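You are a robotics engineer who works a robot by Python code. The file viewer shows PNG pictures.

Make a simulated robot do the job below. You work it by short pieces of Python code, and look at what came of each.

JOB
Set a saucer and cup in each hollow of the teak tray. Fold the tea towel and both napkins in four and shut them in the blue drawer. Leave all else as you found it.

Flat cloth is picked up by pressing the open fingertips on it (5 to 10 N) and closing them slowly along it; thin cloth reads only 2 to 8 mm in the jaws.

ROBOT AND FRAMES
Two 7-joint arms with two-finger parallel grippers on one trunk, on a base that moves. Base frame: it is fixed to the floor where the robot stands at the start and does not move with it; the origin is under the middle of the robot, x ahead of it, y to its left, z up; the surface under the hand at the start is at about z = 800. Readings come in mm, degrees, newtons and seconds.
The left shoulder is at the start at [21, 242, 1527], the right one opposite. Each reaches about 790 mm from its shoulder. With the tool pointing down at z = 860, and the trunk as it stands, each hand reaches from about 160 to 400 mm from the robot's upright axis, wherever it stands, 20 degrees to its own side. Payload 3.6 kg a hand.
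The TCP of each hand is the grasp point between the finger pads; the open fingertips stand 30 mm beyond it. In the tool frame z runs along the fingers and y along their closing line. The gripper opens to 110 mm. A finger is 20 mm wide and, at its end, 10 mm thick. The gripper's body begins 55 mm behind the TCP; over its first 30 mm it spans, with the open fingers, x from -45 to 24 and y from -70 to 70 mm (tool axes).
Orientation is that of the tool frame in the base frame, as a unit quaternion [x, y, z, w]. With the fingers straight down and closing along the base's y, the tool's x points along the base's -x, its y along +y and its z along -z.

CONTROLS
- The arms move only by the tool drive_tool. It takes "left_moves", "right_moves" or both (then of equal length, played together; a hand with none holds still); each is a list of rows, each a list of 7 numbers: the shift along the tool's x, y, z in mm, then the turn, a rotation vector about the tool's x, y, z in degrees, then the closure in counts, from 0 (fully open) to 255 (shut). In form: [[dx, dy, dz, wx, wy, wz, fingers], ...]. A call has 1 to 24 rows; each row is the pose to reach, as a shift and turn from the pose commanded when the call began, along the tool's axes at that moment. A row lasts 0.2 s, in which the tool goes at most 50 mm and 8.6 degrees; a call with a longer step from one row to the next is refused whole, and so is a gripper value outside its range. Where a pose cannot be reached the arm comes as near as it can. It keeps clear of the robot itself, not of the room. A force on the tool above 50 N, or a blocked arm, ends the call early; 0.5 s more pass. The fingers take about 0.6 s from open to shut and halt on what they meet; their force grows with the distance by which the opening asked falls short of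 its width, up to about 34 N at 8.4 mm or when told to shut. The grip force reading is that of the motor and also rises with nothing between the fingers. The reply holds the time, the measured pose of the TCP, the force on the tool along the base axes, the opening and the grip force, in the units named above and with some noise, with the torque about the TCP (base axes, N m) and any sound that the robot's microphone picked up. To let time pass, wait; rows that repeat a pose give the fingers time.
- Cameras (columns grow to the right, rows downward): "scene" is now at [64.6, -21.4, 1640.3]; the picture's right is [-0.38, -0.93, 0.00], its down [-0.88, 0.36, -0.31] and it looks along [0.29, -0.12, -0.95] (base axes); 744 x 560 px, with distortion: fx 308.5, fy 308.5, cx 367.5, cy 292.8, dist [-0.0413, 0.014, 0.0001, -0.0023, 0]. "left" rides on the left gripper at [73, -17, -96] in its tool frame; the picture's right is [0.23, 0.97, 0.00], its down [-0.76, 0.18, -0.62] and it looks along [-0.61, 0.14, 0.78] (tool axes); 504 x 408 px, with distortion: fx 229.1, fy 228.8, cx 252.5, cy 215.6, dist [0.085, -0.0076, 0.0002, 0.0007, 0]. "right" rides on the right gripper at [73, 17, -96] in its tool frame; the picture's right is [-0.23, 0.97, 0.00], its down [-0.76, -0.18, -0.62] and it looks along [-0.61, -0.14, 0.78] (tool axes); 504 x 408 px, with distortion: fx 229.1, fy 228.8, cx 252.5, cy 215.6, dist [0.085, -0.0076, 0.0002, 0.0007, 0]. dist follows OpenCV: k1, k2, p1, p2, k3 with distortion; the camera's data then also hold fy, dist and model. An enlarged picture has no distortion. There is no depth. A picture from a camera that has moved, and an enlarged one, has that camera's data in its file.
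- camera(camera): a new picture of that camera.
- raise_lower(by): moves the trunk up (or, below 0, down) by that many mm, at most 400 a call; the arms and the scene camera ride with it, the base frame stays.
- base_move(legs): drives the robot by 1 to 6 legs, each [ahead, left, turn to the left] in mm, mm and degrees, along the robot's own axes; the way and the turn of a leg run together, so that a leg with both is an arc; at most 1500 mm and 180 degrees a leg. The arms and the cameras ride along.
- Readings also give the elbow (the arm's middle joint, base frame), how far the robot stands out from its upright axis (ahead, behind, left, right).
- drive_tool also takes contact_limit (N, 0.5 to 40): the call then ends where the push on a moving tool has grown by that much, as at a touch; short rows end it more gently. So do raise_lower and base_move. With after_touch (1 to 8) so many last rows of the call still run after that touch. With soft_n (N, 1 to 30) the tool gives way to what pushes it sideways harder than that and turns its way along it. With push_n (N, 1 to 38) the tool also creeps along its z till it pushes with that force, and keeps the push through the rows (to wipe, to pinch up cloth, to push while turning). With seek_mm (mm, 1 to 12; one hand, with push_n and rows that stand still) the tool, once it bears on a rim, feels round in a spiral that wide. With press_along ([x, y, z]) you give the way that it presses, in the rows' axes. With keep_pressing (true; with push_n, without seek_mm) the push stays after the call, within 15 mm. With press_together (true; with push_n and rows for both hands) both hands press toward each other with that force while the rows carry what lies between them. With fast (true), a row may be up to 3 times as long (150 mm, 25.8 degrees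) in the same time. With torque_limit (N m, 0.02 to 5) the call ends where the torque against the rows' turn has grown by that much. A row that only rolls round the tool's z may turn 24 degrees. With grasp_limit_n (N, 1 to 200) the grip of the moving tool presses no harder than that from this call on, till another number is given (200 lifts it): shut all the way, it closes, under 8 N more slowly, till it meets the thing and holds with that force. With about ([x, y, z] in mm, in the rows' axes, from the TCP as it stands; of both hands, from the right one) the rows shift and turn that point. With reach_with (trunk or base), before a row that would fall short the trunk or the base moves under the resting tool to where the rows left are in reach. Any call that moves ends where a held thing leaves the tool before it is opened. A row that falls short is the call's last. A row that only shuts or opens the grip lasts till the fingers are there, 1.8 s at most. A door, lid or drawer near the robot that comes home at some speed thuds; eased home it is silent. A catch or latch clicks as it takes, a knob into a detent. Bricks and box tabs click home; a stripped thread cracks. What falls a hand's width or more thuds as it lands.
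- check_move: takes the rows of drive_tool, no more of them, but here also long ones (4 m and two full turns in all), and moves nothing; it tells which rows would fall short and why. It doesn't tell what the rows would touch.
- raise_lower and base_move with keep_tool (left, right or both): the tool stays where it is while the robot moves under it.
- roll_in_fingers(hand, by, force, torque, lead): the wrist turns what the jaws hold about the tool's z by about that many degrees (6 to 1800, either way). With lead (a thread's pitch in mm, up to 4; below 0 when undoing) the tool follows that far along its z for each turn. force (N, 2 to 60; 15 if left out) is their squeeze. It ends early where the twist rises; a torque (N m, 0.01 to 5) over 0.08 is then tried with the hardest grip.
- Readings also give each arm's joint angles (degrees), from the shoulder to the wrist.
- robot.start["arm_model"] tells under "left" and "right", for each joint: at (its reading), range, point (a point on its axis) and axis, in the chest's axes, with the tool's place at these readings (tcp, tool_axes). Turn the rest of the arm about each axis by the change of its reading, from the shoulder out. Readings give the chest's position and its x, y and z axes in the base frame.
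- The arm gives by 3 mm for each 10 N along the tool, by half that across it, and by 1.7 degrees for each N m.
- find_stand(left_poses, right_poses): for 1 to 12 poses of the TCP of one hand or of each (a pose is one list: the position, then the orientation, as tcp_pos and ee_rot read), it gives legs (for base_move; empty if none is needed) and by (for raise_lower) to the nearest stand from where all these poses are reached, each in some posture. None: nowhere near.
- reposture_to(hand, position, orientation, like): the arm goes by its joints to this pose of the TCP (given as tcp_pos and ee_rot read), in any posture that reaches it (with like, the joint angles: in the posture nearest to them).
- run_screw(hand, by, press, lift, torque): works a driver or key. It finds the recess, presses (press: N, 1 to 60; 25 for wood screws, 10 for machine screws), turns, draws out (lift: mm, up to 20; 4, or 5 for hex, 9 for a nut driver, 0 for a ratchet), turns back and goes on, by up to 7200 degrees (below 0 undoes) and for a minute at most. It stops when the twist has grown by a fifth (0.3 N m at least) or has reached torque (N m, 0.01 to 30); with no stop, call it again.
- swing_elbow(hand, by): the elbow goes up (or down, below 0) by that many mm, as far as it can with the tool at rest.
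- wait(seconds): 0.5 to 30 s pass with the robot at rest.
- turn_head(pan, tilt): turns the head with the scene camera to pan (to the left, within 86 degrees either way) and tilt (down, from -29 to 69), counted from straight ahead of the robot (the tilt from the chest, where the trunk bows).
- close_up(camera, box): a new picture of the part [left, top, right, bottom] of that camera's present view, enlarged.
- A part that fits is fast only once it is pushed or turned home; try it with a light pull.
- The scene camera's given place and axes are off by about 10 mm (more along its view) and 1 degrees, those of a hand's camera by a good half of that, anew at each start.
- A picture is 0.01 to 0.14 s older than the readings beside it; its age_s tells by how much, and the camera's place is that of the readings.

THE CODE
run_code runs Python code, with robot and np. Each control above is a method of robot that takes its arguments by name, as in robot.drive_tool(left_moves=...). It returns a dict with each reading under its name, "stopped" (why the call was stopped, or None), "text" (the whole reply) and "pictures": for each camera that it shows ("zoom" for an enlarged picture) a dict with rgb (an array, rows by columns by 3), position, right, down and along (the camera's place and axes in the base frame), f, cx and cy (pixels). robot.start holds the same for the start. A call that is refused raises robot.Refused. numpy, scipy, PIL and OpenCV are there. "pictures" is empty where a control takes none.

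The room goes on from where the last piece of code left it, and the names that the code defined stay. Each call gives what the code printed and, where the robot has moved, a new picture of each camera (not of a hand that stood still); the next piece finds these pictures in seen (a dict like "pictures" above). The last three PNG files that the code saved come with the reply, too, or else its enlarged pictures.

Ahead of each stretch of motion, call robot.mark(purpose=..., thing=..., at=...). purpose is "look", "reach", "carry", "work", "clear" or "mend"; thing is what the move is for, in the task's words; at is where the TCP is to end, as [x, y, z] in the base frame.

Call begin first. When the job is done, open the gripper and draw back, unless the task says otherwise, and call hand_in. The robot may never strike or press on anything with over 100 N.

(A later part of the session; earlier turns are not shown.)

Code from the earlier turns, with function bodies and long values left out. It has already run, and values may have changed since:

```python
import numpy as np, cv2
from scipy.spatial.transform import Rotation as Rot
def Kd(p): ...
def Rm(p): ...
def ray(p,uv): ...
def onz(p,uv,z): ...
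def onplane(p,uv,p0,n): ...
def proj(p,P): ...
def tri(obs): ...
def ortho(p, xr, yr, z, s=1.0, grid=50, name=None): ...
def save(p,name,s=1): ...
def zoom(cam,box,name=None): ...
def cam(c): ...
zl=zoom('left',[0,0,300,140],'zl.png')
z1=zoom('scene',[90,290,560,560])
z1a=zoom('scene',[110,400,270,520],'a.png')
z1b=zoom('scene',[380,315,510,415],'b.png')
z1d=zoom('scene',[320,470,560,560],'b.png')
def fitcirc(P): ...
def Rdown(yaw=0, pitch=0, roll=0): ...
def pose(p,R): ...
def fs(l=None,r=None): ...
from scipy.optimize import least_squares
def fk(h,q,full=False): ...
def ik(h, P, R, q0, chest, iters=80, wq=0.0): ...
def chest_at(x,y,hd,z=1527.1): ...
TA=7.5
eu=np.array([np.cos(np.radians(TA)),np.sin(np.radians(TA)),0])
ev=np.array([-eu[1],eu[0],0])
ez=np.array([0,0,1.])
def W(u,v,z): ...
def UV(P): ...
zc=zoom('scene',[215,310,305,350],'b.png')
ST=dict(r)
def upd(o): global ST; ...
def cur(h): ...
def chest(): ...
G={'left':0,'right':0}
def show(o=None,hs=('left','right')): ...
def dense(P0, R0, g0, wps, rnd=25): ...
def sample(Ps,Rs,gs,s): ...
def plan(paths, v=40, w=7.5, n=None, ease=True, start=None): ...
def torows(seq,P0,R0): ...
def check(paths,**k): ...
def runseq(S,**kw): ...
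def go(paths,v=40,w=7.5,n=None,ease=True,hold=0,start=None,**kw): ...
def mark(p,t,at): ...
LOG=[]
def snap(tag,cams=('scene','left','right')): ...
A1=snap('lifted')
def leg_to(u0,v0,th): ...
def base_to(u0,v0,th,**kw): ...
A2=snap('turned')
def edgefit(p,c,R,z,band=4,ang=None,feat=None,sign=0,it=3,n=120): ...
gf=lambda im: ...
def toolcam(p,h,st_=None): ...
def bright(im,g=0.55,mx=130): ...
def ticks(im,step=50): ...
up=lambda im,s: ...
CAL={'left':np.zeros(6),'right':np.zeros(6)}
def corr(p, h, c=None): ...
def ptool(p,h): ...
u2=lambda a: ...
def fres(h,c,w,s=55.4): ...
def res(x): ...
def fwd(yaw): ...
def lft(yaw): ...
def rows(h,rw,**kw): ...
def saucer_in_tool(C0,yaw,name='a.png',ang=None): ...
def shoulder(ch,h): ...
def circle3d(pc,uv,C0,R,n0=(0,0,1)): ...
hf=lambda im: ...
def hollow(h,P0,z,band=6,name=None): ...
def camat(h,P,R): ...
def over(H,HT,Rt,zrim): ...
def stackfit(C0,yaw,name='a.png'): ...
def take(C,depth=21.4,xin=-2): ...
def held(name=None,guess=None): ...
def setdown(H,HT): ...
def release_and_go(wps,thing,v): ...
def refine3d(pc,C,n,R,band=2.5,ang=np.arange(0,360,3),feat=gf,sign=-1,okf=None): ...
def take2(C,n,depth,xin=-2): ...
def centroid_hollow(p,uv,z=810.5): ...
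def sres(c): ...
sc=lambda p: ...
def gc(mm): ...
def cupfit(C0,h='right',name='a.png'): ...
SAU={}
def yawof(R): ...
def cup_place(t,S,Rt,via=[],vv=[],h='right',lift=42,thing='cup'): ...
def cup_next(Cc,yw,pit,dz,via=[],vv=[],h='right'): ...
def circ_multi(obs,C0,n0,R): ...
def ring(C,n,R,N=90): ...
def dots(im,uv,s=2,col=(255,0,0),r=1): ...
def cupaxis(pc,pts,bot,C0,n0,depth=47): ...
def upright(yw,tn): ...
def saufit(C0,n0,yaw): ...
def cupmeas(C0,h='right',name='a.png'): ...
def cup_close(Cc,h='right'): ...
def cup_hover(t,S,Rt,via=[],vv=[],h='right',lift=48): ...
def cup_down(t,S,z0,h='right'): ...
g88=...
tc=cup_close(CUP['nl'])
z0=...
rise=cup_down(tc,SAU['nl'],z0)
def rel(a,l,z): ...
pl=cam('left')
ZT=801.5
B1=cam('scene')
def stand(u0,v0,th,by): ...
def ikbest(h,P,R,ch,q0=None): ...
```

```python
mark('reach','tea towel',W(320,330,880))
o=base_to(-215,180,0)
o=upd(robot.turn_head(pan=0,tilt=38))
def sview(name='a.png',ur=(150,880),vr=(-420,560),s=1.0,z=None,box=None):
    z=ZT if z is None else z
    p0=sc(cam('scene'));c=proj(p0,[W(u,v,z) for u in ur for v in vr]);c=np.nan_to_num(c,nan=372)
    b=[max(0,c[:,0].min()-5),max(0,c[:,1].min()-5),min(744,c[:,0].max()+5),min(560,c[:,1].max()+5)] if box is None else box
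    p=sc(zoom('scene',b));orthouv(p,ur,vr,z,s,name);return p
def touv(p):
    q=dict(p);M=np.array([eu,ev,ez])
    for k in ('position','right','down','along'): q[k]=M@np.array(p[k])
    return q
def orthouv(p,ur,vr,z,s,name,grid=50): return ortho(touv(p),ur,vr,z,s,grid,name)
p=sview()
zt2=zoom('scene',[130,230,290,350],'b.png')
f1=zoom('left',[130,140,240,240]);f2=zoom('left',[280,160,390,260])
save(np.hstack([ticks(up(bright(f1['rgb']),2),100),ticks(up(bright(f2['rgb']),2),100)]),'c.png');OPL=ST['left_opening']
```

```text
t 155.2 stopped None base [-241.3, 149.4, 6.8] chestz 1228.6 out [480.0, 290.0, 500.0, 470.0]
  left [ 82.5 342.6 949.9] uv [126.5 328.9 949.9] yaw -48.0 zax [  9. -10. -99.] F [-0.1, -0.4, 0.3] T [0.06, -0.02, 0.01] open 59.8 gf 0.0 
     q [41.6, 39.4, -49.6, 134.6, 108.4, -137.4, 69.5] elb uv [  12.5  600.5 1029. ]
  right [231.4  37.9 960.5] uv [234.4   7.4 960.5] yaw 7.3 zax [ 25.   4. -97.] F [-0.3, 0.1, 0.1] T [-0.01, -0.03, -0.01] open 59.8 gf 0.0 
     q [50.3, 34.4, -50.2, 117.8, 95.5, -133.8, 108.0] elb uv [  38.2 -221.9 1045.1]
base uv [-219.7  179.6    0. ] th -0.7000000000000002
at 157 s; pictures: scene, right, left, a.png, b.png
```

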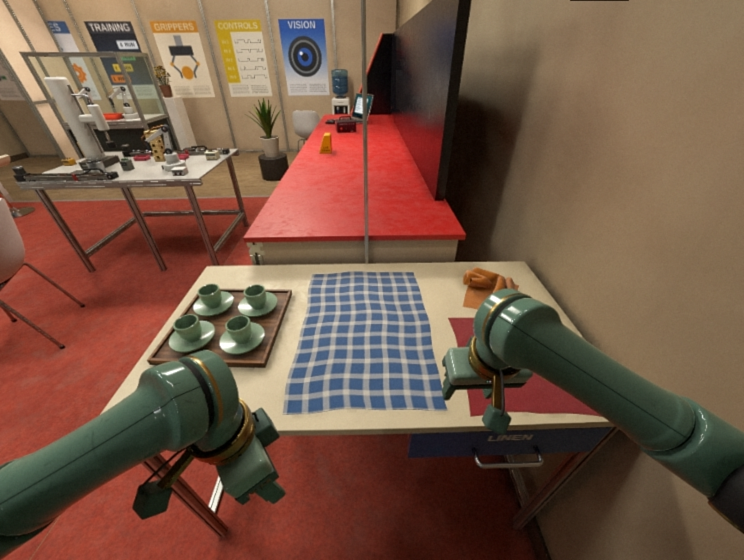

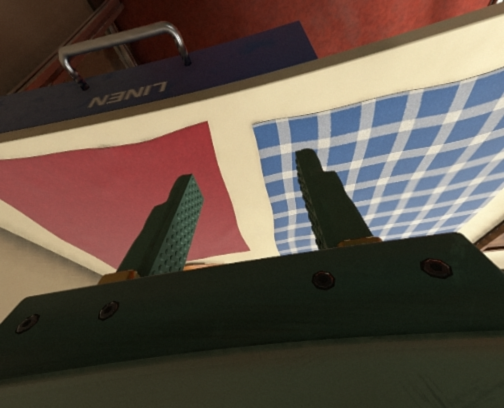

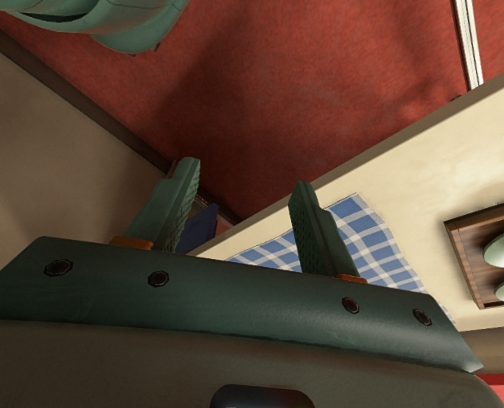

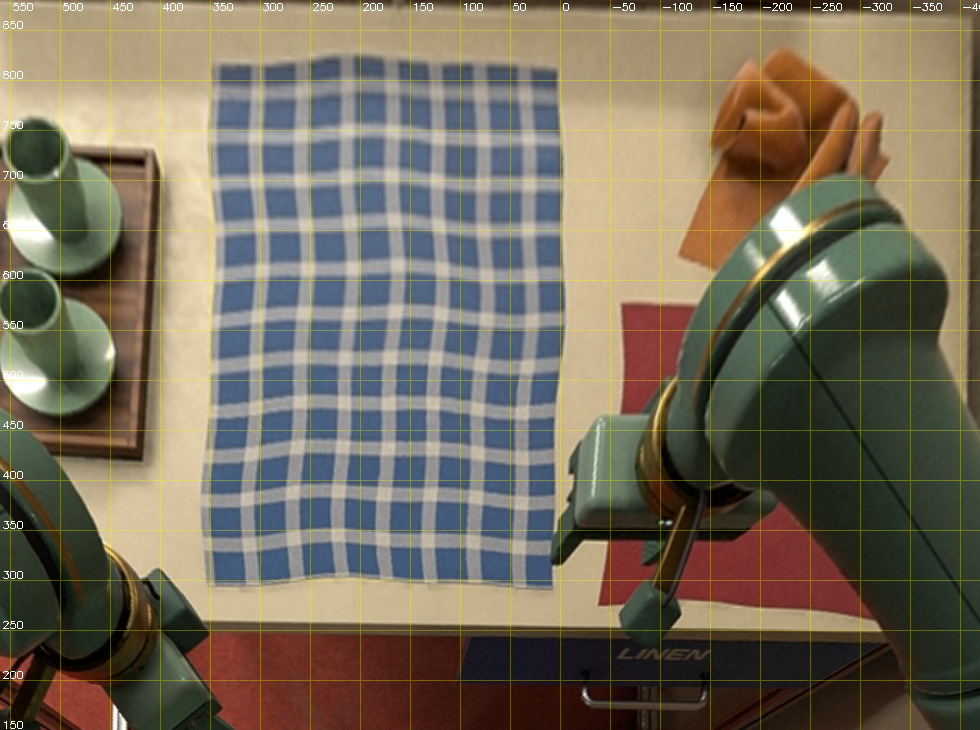

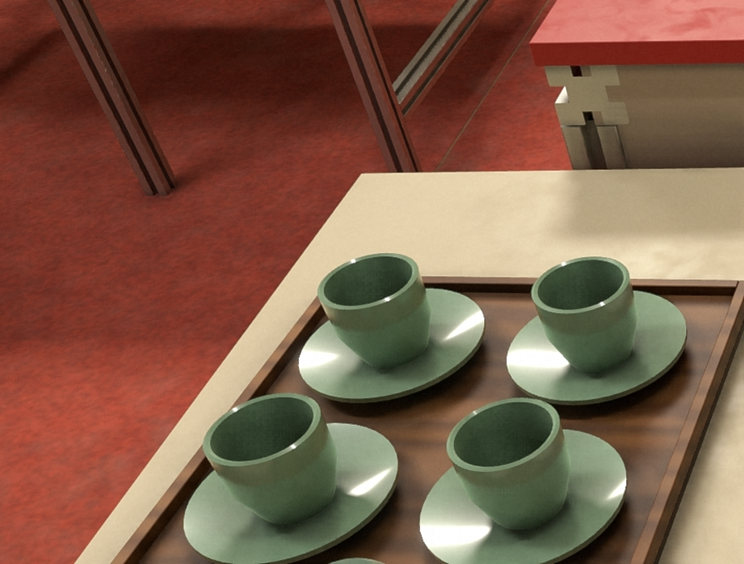

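```python
D1=zoom('scene',[400,410,630,500],'a.png');D2=zoom('right',[30,0,340,150],'b.png')
save(np.hstack([ticks(up(bright(f1['rgb']),1.5),100),ticks(up(bright(f2['rgb']),1.5),100)]),'c.png')
```

```text
at 157 s; pictures: a.png, b.png, c.png
```

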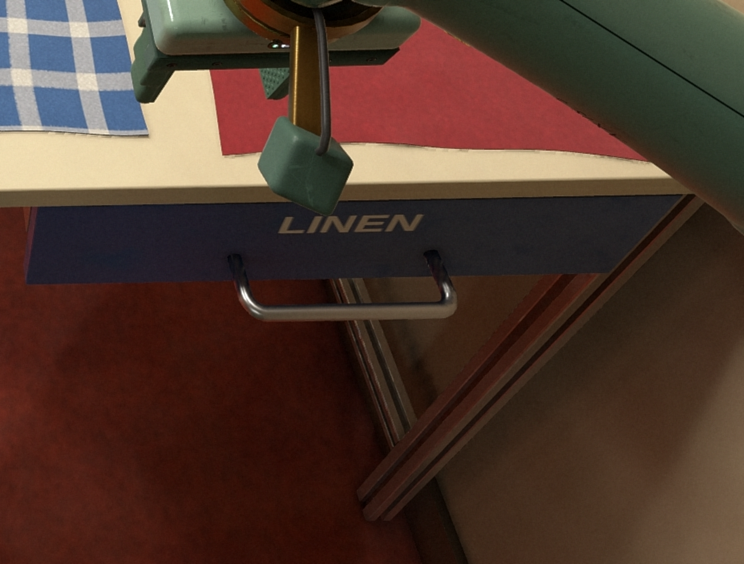

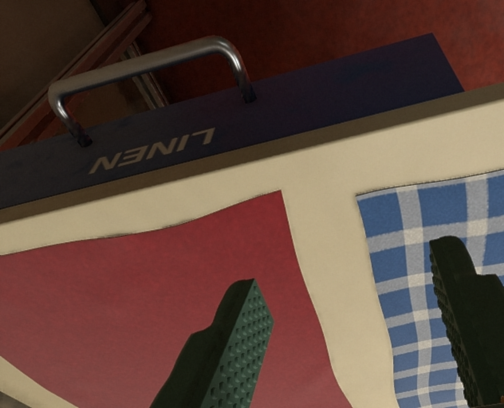

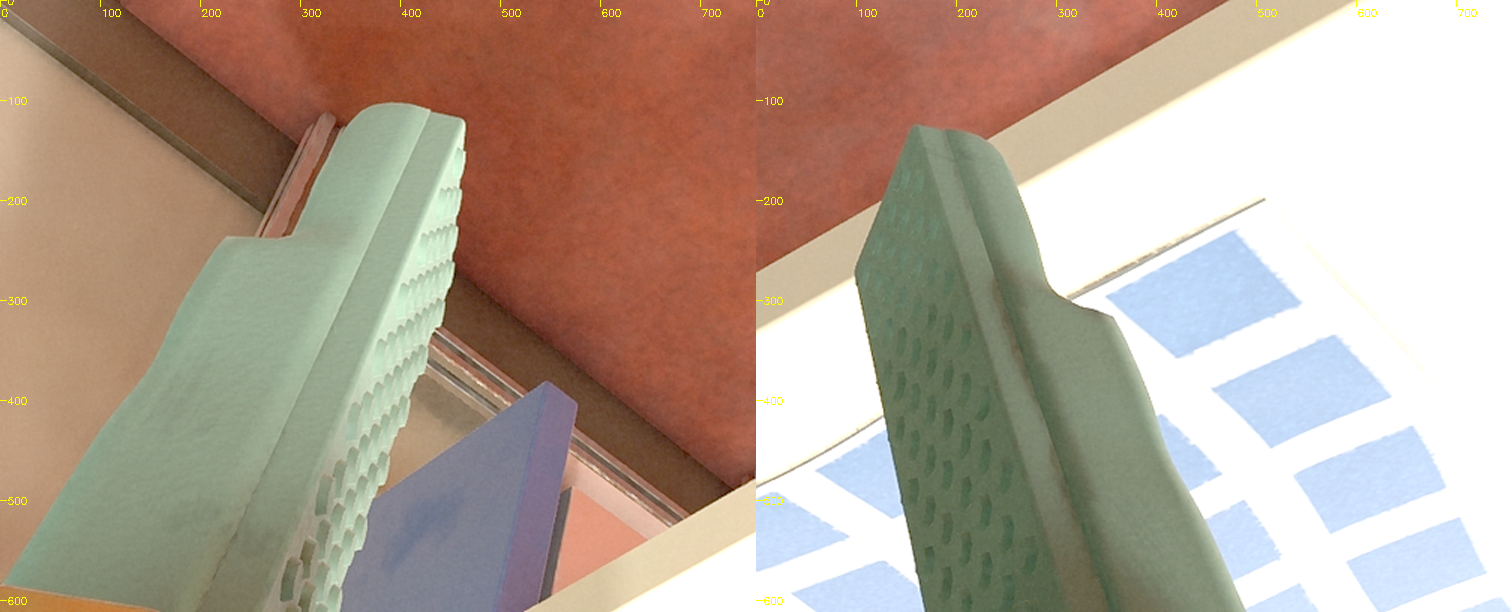

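```python
for nm,a,b in [('base L',(234,259),(249,97)),('base R',(432,255),(84,140)),('bar L',(265,313),(208,44)),('bar R',(443,311),(62,86)),('front BL',(28,285),(433,34)),('towel NR',(149,136),(356,195)),('red NL',(223,156),(282,190))]:
    X,e=tri([(sc(D1),a),(corr(D2,'right'),b)]);print(nm,UV(X),np.round(e,1))
u15=lambda a:(np.array(a,float)+0.5)/1.5-0.5
sh=OPL/2+0.4
fo=[(f1,u15((465,118)),[9.7,-sh,30]),(f1,u15((451,283)),[-9.7,-sh,30]),(f2,u15((160,123)),[9.7,sh,30]),(f2,u15((99,273)),[-9.7,sh,30]),
    (A2['drw'],(379,224),[9.7,-55.4,30]),(A2['drw'],(380,301),[-9.7,-55.4,30]),(LOG[0]['left'],(335,188.5),[9.7,55.4,30]),(LOG[0]['left'],(322.5,208),[-9.7,55.4,30])]
so_=[(zl,(286,182),W(273.8,-38,801.5)),(zl,(369,220),W(290.4,7.4,802)),(A1['left'],(185.5,170),W(273.8,-38,801.5)),(A1['left'],(216,154),W(290.4,7.4,802)),(f2,u15((509,199)),W(293.6,352.8,802)),(zl,(288,111),W(256,-60,698)),(zl,(77,84),W(254,-201,698))]
def lres(c):
    r=[]
    for p,uv,X in fo:
        q=corr(ptool(p,'left'),'left',c);r+=list(np.cross(np.array(X)-q['position'],ray(q,uv)[0])/0.35)
    for p,uv,X in so_:
        q=corr(p,'left',c);r+=list(np.cross(X-q['position'],ray(q,uv)[0])/2.5)
    return r+list(c[:3]/5)+list(c[3:]/0.6)
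s=least_squares(lres,np.zeros(6));CAL['left']=s.x;print(np.round(s.x,2).tolist(),[round(float(np.linalg.norm(v)),1) for v in s.fun[:-6].reshape(-1,3)])
```

```text
base L [251.5 -58.8 703.1] [0.3 0.3]
base R [ 250.9 -201.4  697.2] [1.1 1.1]
bar L [216.2 -71.1 699.9] [1.1 1.1]
bar R [ 217.1 -195.2  687.7] [2. 2.]
front BL [256.   83.9 667. ] [1.3 1.3]
towel NR [285.    9.2 808.3] [0.1 0.1]
red NL [261.8 -30.4 822.2] [0.6 0.6]
[5.04, 2.3, -2.01, 0.42, -0.48, 0.2] [1.0, 0.9, 1.2, 1.2, 0.6, 0.5, 2.8, 5.1, 1.5, 1.4, 0.6, 1.2, 0.8, 0.5, 0.6]
at 157 s; pictures: none, as the robot has not moved
```

```python
RL_=Rdown(TA-90);RR_=Rdown(TA+90);gw=gc(44)
pl_=W(324,335,840);pr_=W(321,25,840)
paths={'left':[(pl_+ez*35-eu*12,RL_,gw),(pl_,RL_,gw)],'right':[(pr_+ez*35-eu*8,RR_,gw),(pr_,RR_,gw)]};v=[40,18]
t=check(paths,v=v,w=8.2)
if 'every row' in t:
    mark('reach','tea towel',pr_-ez*8)
    o=go(paths,v=v,w=8.2)
def hview(h,name,half=110,z=None,s=3.0,c=None):
    z=ZT if z is None else z
    P,R=cur(h);u,v_,_=UV(P) if c is None else (*c,0)
    p=corr(zoom(h,[60,0,444,310]),h);return p,orthouv(p,(u-half,u+half),(v_-half,v_+half),z,s,name,25)
def hands(name='a.png',box=(110,70,400,305),s=1.4,hs=('left','right')):
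    ps=[corr(zoom(h,box),h) for h in hs];save(np.hstack([up(p['rgb'],s) for p in ps]),name);return ps
ps=hands()
```

```text
15 rows: every row is in reach
t 161.3 stopped None base [-241.1, 149.4, 6.8] chestz 1229.1 out [600.0, 290.0, 370.0, 380.0]
  left [277.2 374.4 840.5] uv [323.7 335.  840.5] yaw -82.5 zax [  -0.    0. -100.] F [-0.3, -0.2, 0.3] T [0.03, -0.04, 0.0] open 46.0 gf 0.0 
     q [48.1, 13.4, -39.3, 71.2, 76.3, -122.2, -15.9] elb uv [  69.5  473.2 1012.1]
  right [315.3  66.5 839.7] uv [321.3  24.8 839.7] yaw 97.3 zax [   0.    0. -100.] F [-0.3, 0.3, 0.0] T [-0.05, -0.03, 0.0] open 45.5 gf 0.1 
     q [51.7, 14.8, -47.1, 69.8, 79.4, -117.1, -15.9] elb uv [  71.5 -123.4 1025. ]
  >> left joints allow a turn about the tool's z of: [150.0, -220.0] | right joints allow a turn about the tool's z of: [220.0, -150.0]
at 161 s; pictures: scene, right, left, a.png
```

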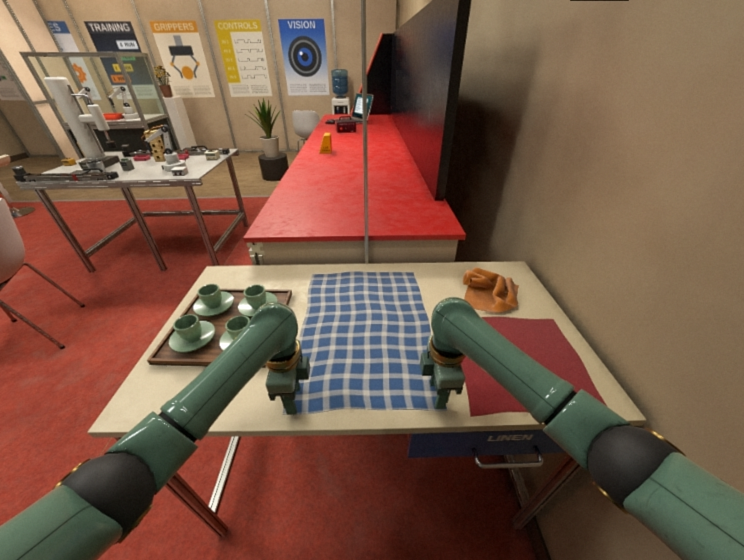

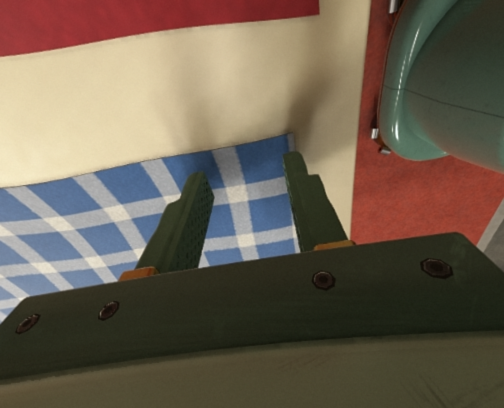

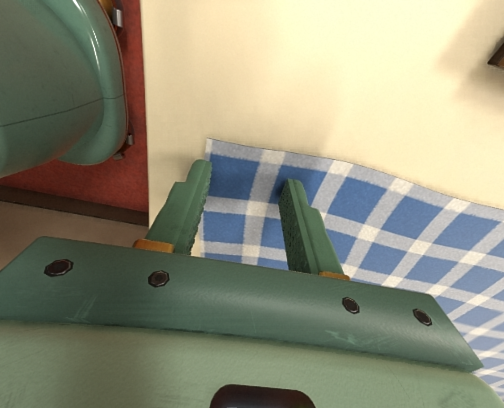

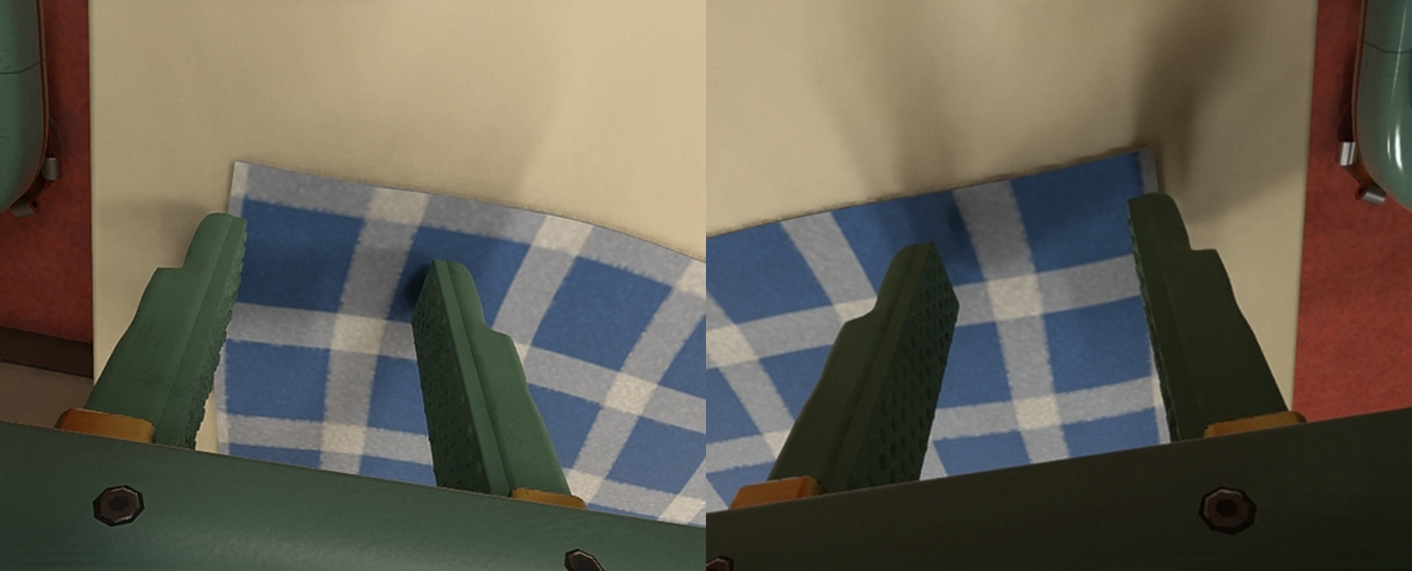

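```python
cl=onz(ps[0],np.array([235,161])/1.4,803);cr=onz(ps[1],np.array([450,147])/1.4,803);print(UV(cl),UV(cr))
def pinch(hs,W0,shift={},push=7,down=5,step=6,pre={},nhold=4):
    # shift[h]: base-frame travel of the TCP while the jaws close; pre[h]: base-frame move on the way down
    kw={};ops=list(np.arange(W0-step,10,-step))+[0]
    for h in hs:
        P,R=cur(h);d0=np.array(pre.get(h,np.zeros(3)),float)-ez*down;s_=np.array(shift.get(h,np.zeros(3)),float)
        rw=[list(R.T@d0)+[0,0,0,G[h]] for i in range(nhold)]
        for op in ops: rw.append(list(R.T@(d0+s_*min(1,(W0-max(op,3))/(W0-3))))+[0,0,0,gc(op) if op else 255])
        rw.append(rw[-1]);kw[h+'_moves']=[[float(x) for x in r_[:6]]+[int(r_[6])] for r_ in rw]
    o=upd(robot.drive_tool(push_n=push,grasp_limit_n=200,**kw))
    for h in hs: G[h]=255
    show(o,hs);return o
pre={'left':(cl+eu*31-ev*17-cur('left')[0])*[1,1,0],'right':(cr+eu*31+ev*17-cur('right')[0])*[1,1,0]};print(pre)
mark('work','tea towel',cur('right')[0]-ez*8)
o=pinch(('left','right'),45,pre=pre)
ps=hands()
```

```text
[294.9 354.2 803. ] [289.1   7.5 803. ]
{'left': array([ 1.9,  2.5, -0. ]), 'right': array([-1.1, -0.5, -0. ])}
t 165.3 stopped None base [-241.1, 149.4, 6.8] chestz 1229.0 out [600.0, 290.0, 370.0, 380.0]
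  left [279.  376.3 835.1] uv [325.7 336.7 835.1] yaw -82.5 zax [   1.    0. -100.] F [0.7, 0.4, 7.1] T [0.06, -0.04, -0.01] open 2.3 gf 33.5 
     q [48.1, 13.3, -39.5, 69.8, 74.7, -119.8, -18.0] elb uv [  69.5  473.2 1012.1]
  right [314.3  67.  831.6] uv [320.4  25.4 831.6] yaw 97.7 zax [   1.    0. -100.] F [1.1, 0.0, 7.3] T [-0.03, -0.03, -0.02] open 2.6 gf 34.4 
     q [51.2, 14.6, -47.4, 68.9, 77.8, -115.0, -17.7] elb uv [  69.7 -122.2 1022.9]
  >> left joints allow a turn about the tool's z of: [150.0, -220.0] | right joints allow a turn about the tool's z of: [220.0, -150.0]
at 165 s; pictures: scene, right, left, a.png
```

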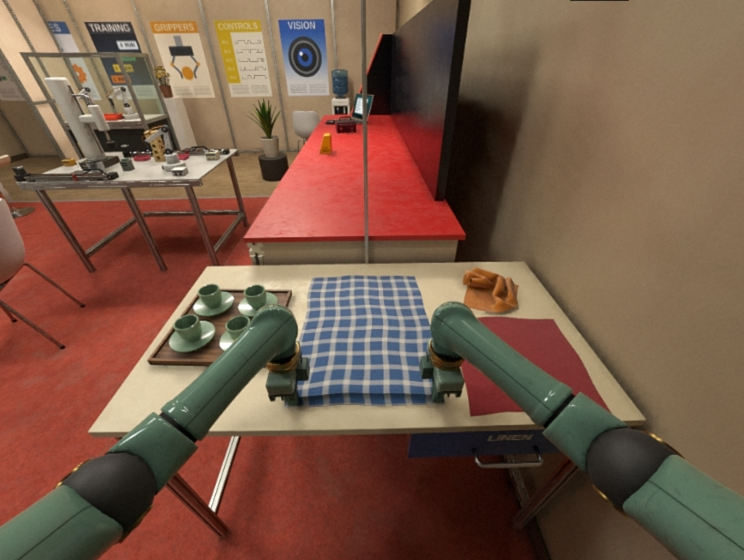

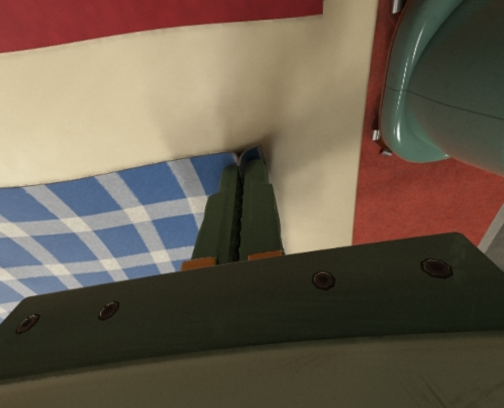

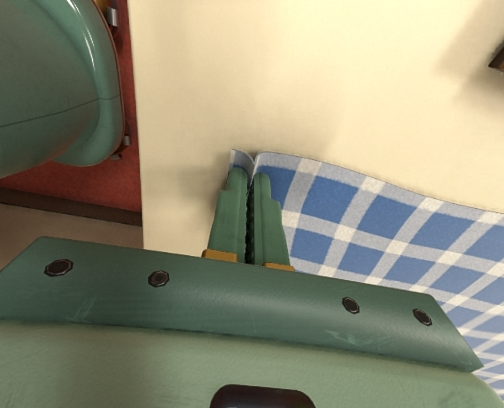

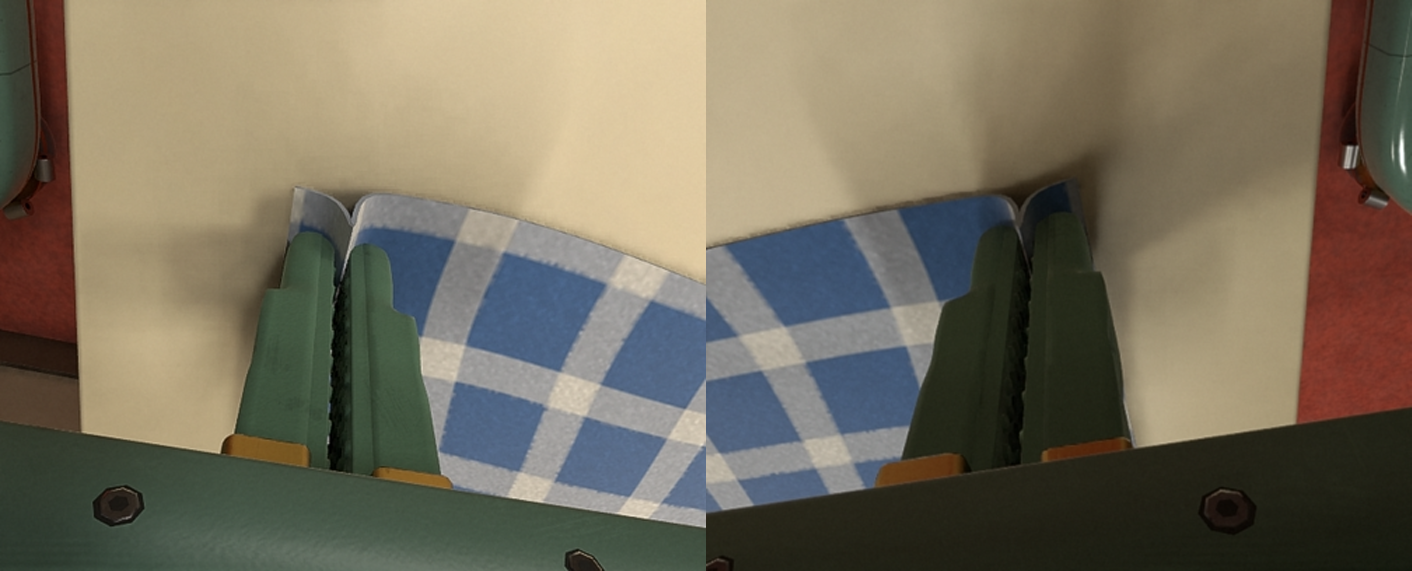

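```python
ZC={'left':835.1,'right':831.6}
vl,vr=336,26
paths={'left':[(W(320,vl,ZC['left']+25),RL_),(W(250,vl,ZC['left']+110),RL_),(W(140,vl,ZC['left']+175),RL_)],
       'right':[(W(315,vr,ZC['right']+25),RR_),(W(245,vr,ZC['right']+110),RR_),(W(135,vr,ZC['right']+175),RR_)]};v=[14,26,28]
t=check(paths,v=v)
if 'every row' in t:
    mark('work','tea towel',paths['right'][-1][0])
    o=go(paths,v=v)
p=sview();ps=hands('b.png',box=(0,0,504,408),s=1.3)
```

```text
12 rows: every row is in reach
t 168.2 stopped None base [-241.1, 149.4, 6.8] chestz 1228.9 out [420.0, 290.0, 500.0, 490.0]
  left [  96.   352.6 1008.5] uv [ 141.2  337.1 1008.5] yaw -82.7 zax [  -1.    0. -100.] F [0.0, -0.6, 0.1] T [0.05, -0.01, -0.01] open 2.3 gf 33.5 
     q [67.5, 41.5, -63.8, 129.9, 130.2, -138.6, 45.1] elb uv [  75.7  605.2 1116.9]
  right [ 131.8   43.8 1004.8] uv [ 136.4   26.2 1004.8] yaw 97.1 zax [  -1.    0. -100.] F [0.3, 0.0, 0.0] T [0.03, 0.03, -0.01] open 2.6 gf 33.7 
     q [67.5, 39.6, -64.8, 129.2, 128.9, -137.9, 44.6] elb uv [  69.  -243.1 1112.8]
  >> left joints allow a turn about the tool's z of: [230.0, -140.0] | right joints allow a turn about the tool's z of: [140.0, -230.0]
at 169 s; pictures: scene, right, left, a.png, b.png
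```

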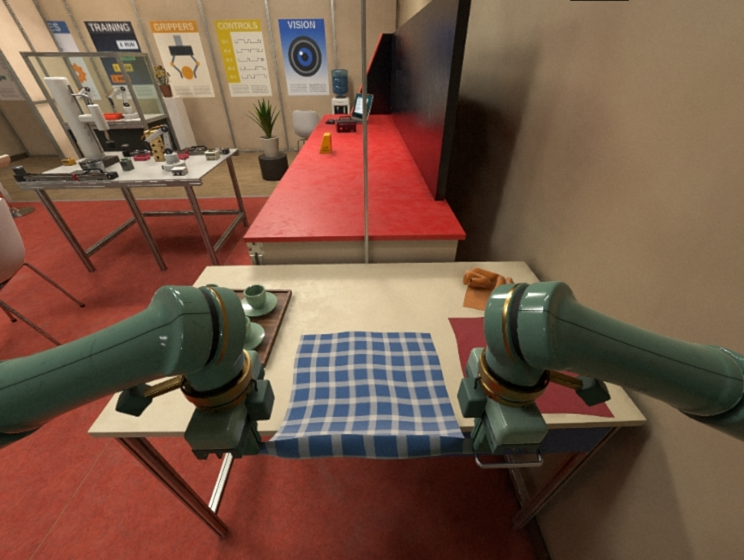

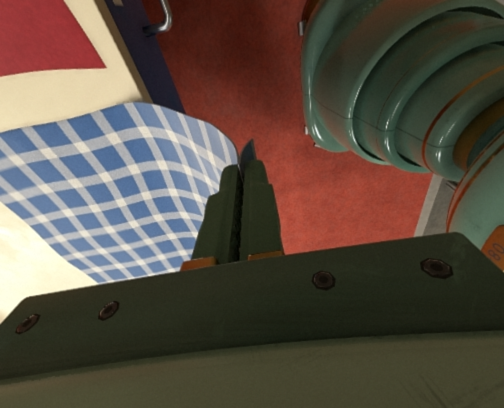

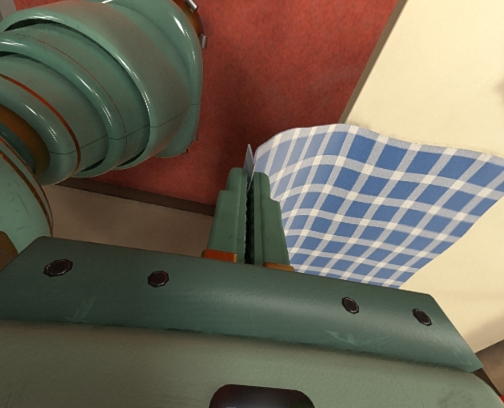

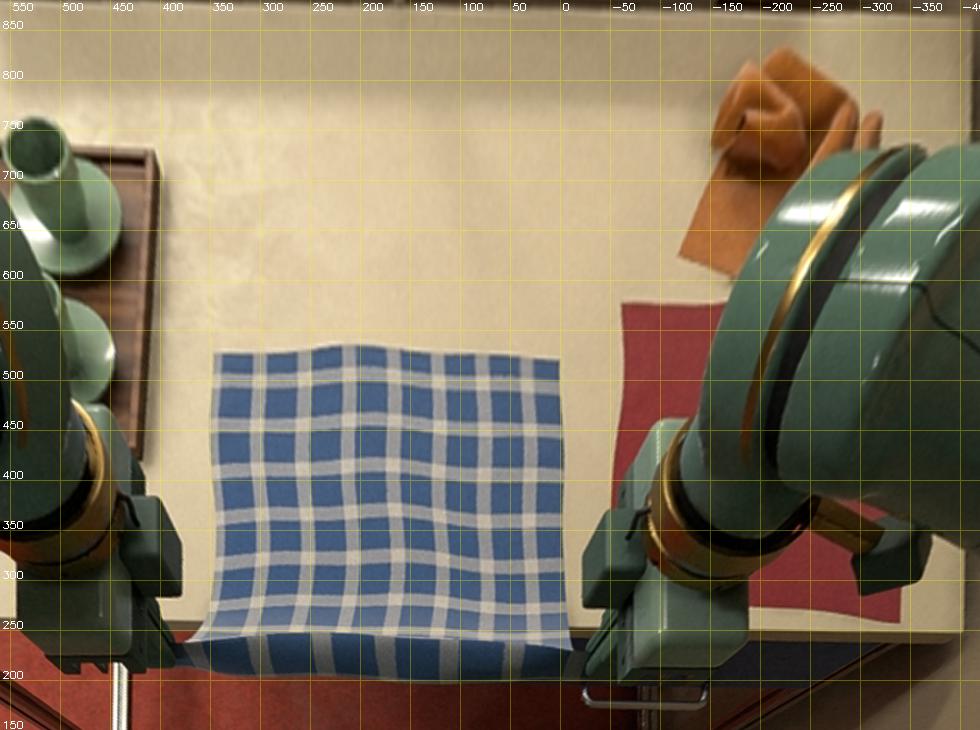

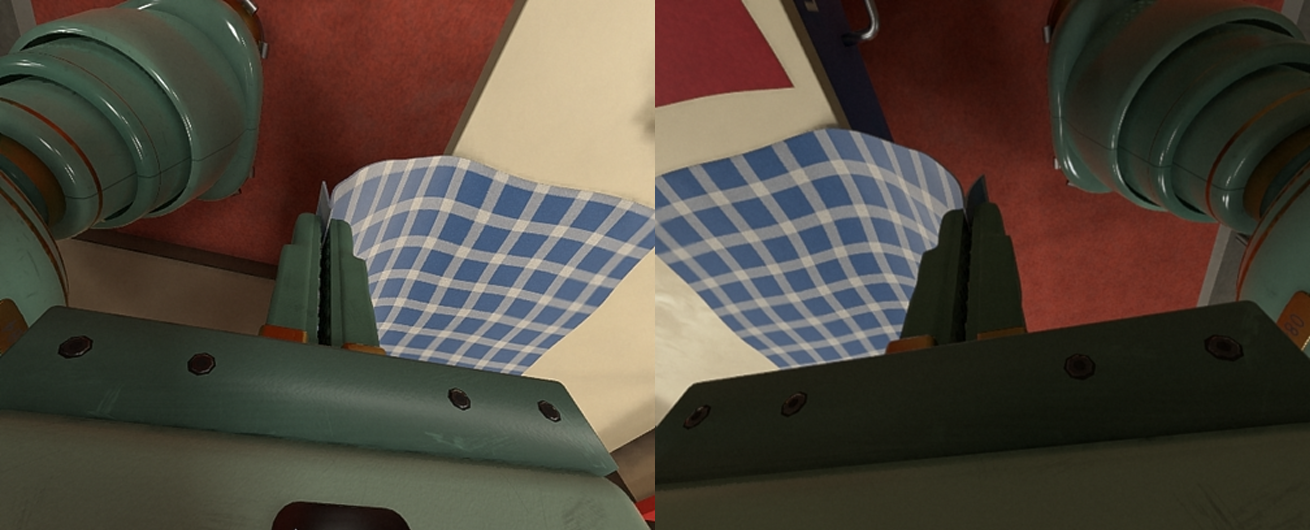

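```python
mark('work','tea towel',W(480,26,850))
o=base_to(5,180,-0.7)
p=sview(ur=(200,650),vr=(-100,450),s=1.6);ps=hands('b.png',box=(0,0,504,408),s=1.3)
```

```text
t 171.7 stopped None base [-13.0, 180.7, 6.8] chestz 1228.6 out [420.0, 280.0, 500.0, 490.0]
  left [ 318.   380.9 1008.3] uv [ 365.   336.1 1008.3] yaw -82.7 zax [  -1.    0. -100.] F [-0.1, -0.2, 0.1] T [0.01, -0.02, -0.01] open 2.3 gf 34.0 
     q [67.5, 41.4, -63.9, 129.8, 130.1, -138.6, 45.0] elb uv [ 299.5  605.1 1116.1]
  right [ 353.4   72.9 1004.8] uv [ 359.9   26.1 1004.8] yaw 97.1 zax [  -1.    0. -100.] F [-0.2, 0.1, 0.1] T [0.0, -0.02, -0.01] open 2.6 gf 33.7 
     q [67.5, 39.6, -64.8, 129.2, 128.9, -137.9, 44.5] elb uv [ 291.9 -243.1 1112.9]
base uv [ 10.7 180.9   0. ] th -0.7000000000000002
at 172 s; pictures: scene, right, left, a.png, b.png
```

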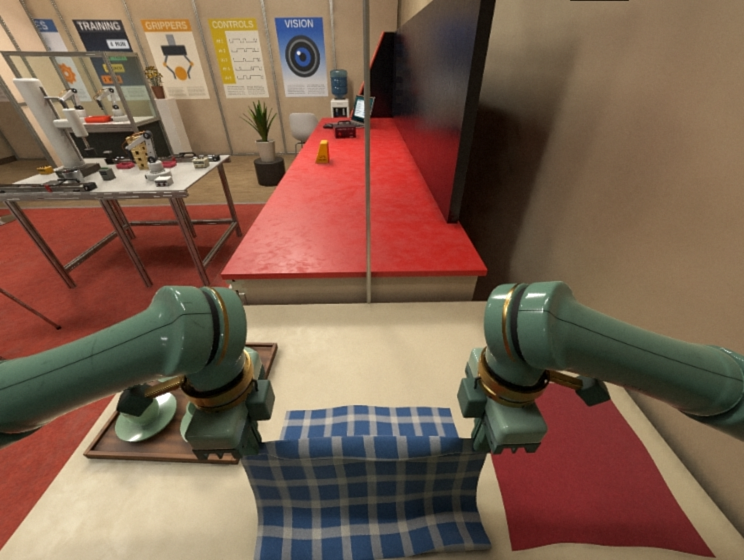

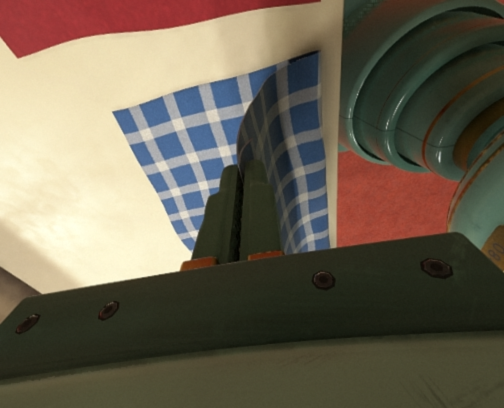

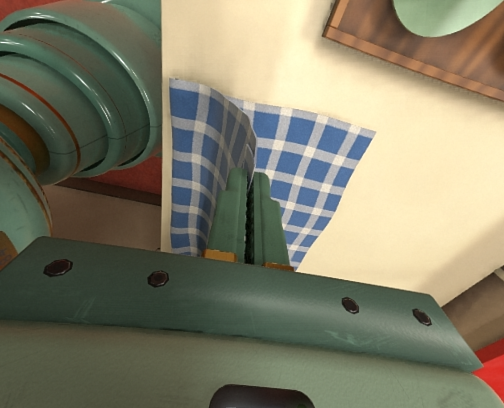

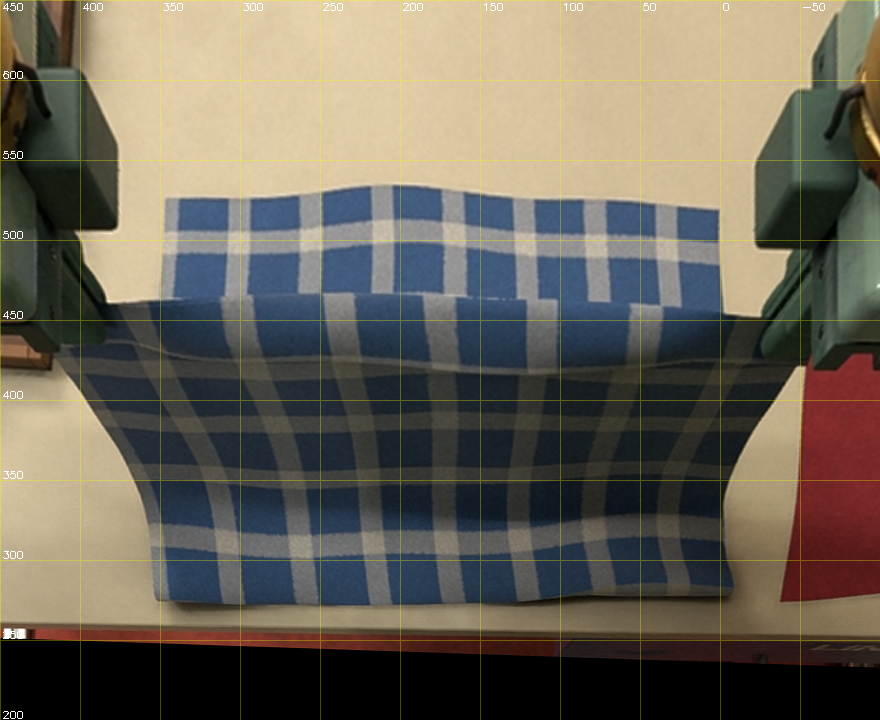

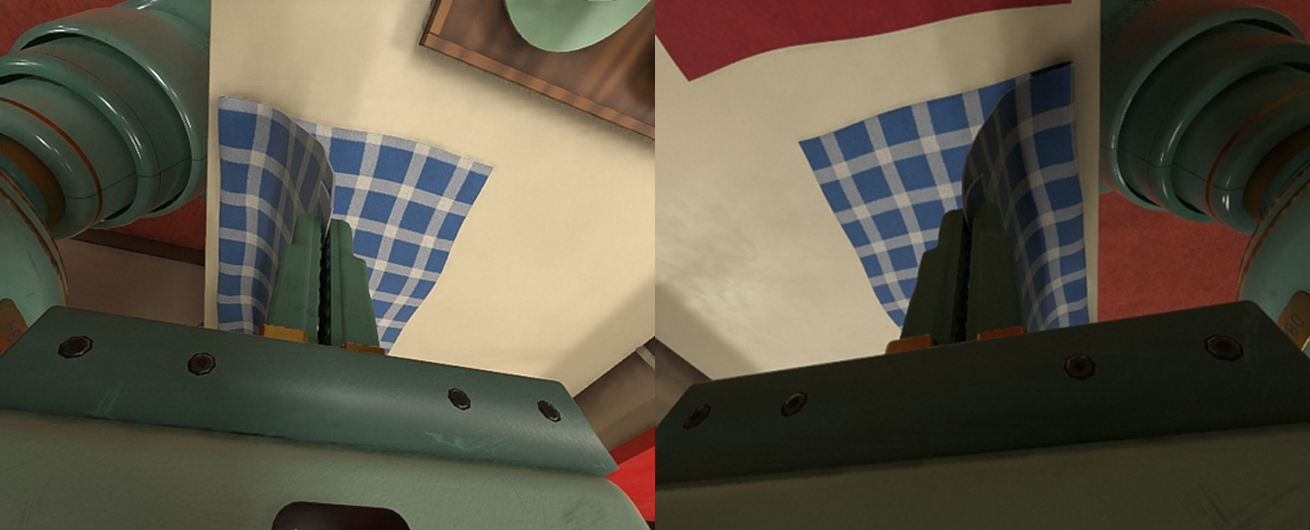

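```python
def lean(R,a,axis): return Rot.from_rotvec(np.array(axis)*np.radians(a)).as_matrix()@R
DZ={'left':3.5,'right':0}
def tip(h,u,v,H,R): return (W(u,v,ZT+DZ[h]+H)-R[:,2]*30,R)
paths={'left':[tip('left',420,333,128,lean(RL_,10,ev)),tip('left',460,331,65,lean(RL_,22,ev)),tip('left',477,330,20,lean(RL_,28,ev))],
       'right':[tip('right',414,22,128,lean(RR_,10,ev)),tip('right',453,20,65,lean(RR_,22,ev)),tip('right',470,19,20,lean(RR_,28,ev))]};v=[24,22,14]
t=check(paths,v=v)
if 'every row' in t: o=go(paths,v=v)
p=sview(ur=(200,650),vr=(-100,450),s=1.6);ps=hands('b.png',box=(60,40,444,340),s=1.3)
```

```text
12 rows: every row is in reach
t 176.1 stopped None base [-13.2, 180.7, 6.8] chestz 1228.6 out [620.0, 280.0, 370.0, 380.0]
  left [444.1 391.2 851.3] uv [491.4 329.9 851.3] yaw -82.6 zax [-46.  -6. -88.] F [-0.3, -0.4, 0.0] T [0.03, -0.06, -0.03] open 2.3 gf 33.4 
     q [60.6, 14.5, -58.6, 56.2, 120.4, -139.8, 0.0] elb uv [ 330.5  472.  1058. ]
  right [476.7  81.8 848.4] uv [483.3  18.9 848.4] yaw 97.7 zax [-46.  -6. -89.] F [-0.2, 0.6, 0.0] T [-0.05, -0.05, 0.01] open 2.6 gf 34.0 
     q [60.4, 14.7, -59.7, 57.1, 120.1, -139.4, -1.2] elb uv [ 319.9 -119.7 1056.9]
  >> left joints allow a turn about the tool's z of: [180.0, -200.0] | right joints allow a turn about the tool's z of: [210.0, -180.0]
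at 176 s; pictures: scene, right, left, a.png, b.png
```

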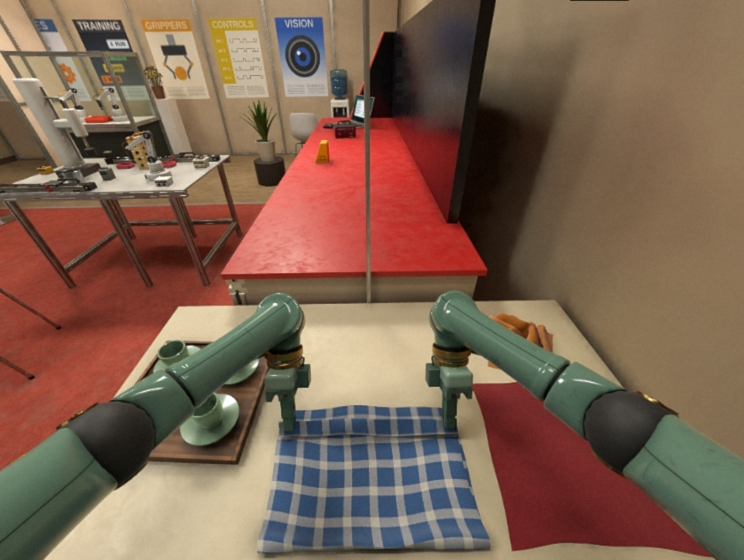

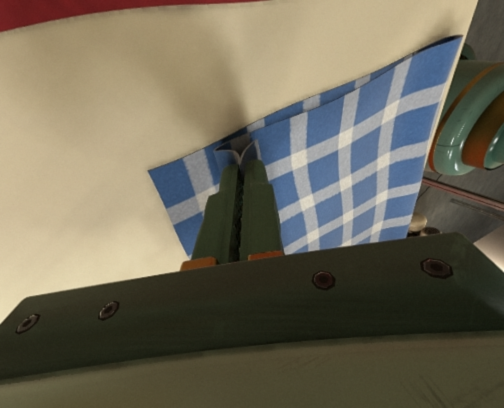

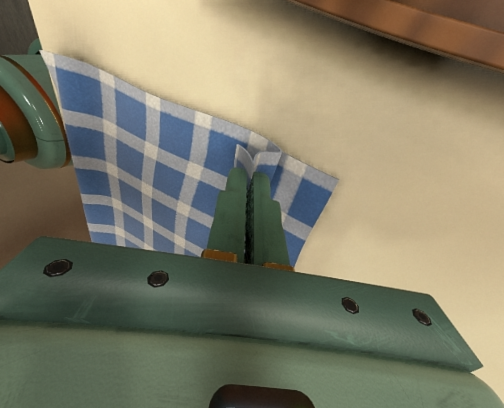

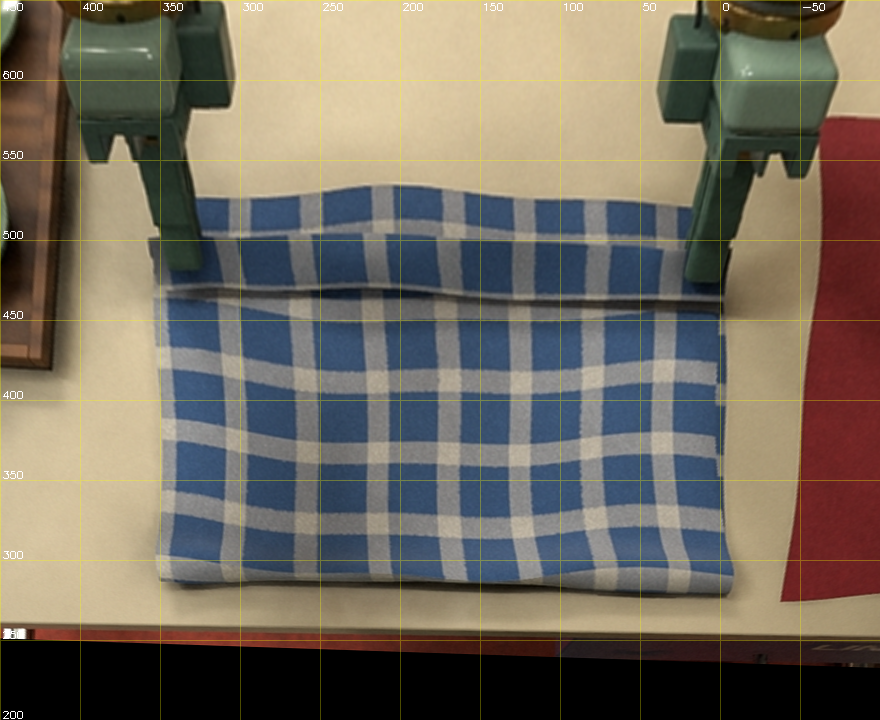

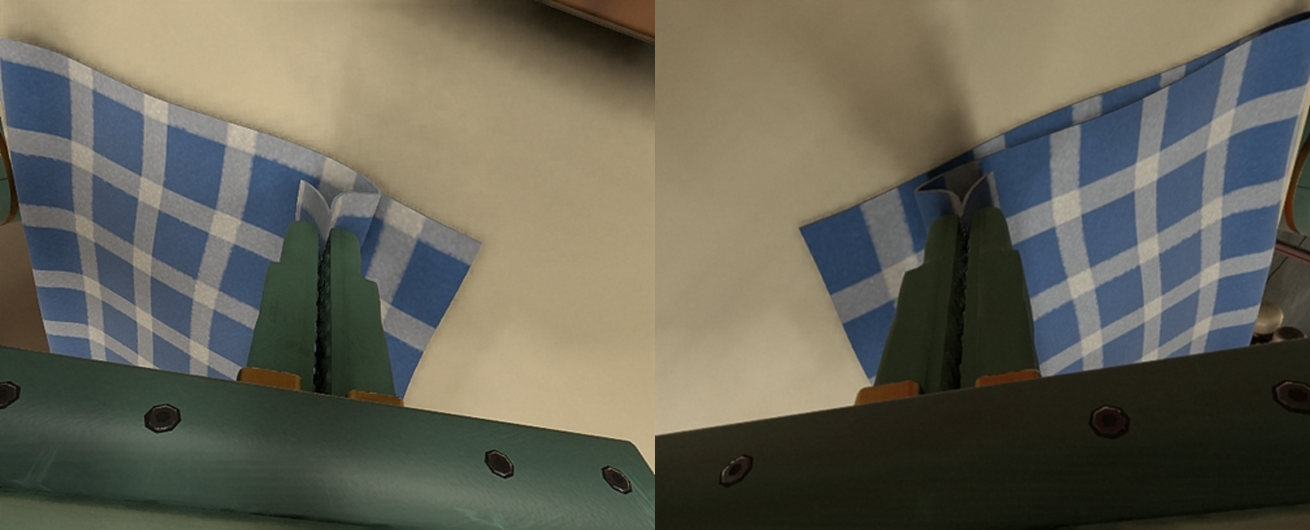

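```python
paths={'left':[tip('left',440,331,95,lean(RL_,16,ev)),tip('left',368,332,212,RL_)],
       'right':[tip('right',433,20,95,lean(RR_,16,ev)),tip('right',361,21,212,RR_)]};v=[28,28]
t=check(paths,v=v)
if 'every row' in t:
    mark('mend','tea towel',W(280,21,1043))
    o=go(paths,v=v)
    o=base_to(-70,181,-0.7)
p=sview(ur=(200,650),vr=(-100,450),s=1.6);ps=hands('b.png',box=(0,0,504,408),s=1.3)
```

```text
10 rows: every row is in reach
t 178.6 stopped None base [-13.2, 180.7, 6.8] chestz 1229.1 out [420.0, 280.0, 500.0, 500.0]
  left [ 321.8  377.4 1046.8] uv [ 368.3  332.2 1046.8] yaw -82.6 zax [  -1.   -0. -100.] F [-0.2, -0.3, 0.0] T [0.02, 0.01, -0.01] open 2.3 gf 33.6 
     q [77.8, 41.6, -67.1, 129.0, 136.4, -135.4, 45.4] elb uv [ 314.8  606.2 1157.9]
  right [ 356.5   69.2 1044. ] uv [ 362.5   22.1 1044. ] yaw 97.3 zax [  -1.   -1. -100.] F [-0.1, 0.2, -0.1] T [-0.01, 0.05, -0.01] open 2.6 gf 33.9 
     q [78.0, 41.1, -68.1, 128.9, 136.0, -135.1, 44.4] elb uv [ 304.  -249.8 1157.9]
  >> left joints allow a turn about the tool's z of: [240.0, -180.0] | right joints allow a turn about the tool's z of: [180.0, -230.0]
t 179.9 stopped None base [-101.3, 172.4, 6.6] chestz 1229.2 out [420.0, 310.0, 500.0, 500.0]
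  left [ 240.   367.2 1047.7] uv [ 285.9  332.7 1047.7] yaw -82.6 zax [  -1.   -0. -100.] F [-0.5, -0.5, 0.0] T [0.05, -0.01, -0.01] open 2.3 gf 34.0 
     q [77.8, 41.6, -67.1, 129.0, 136.4, -135.4, 45.4] elb uv [ 233.3  605.7 1158. ]
  right [ 274.4   58.9 1044.6] uv [ 279.7   22.6 1044.6] yaw 97.3 zax [  -0.   -1. -100.] F [-0.3, 0.1, 0.3] T [0.01, 0.01, 0.0] open 2.6 gf 33.9 
     q [78.0, 41.2, -68.0, 129.2, 135.6, -135.1, 44.5] elb uv [ 222.5 -249.2 1158. ]
base uv [-77.9 184.1   0. ] th -0.9000000000000004
at 181 s; pictures: scene, right, left, a.png, b.png
```

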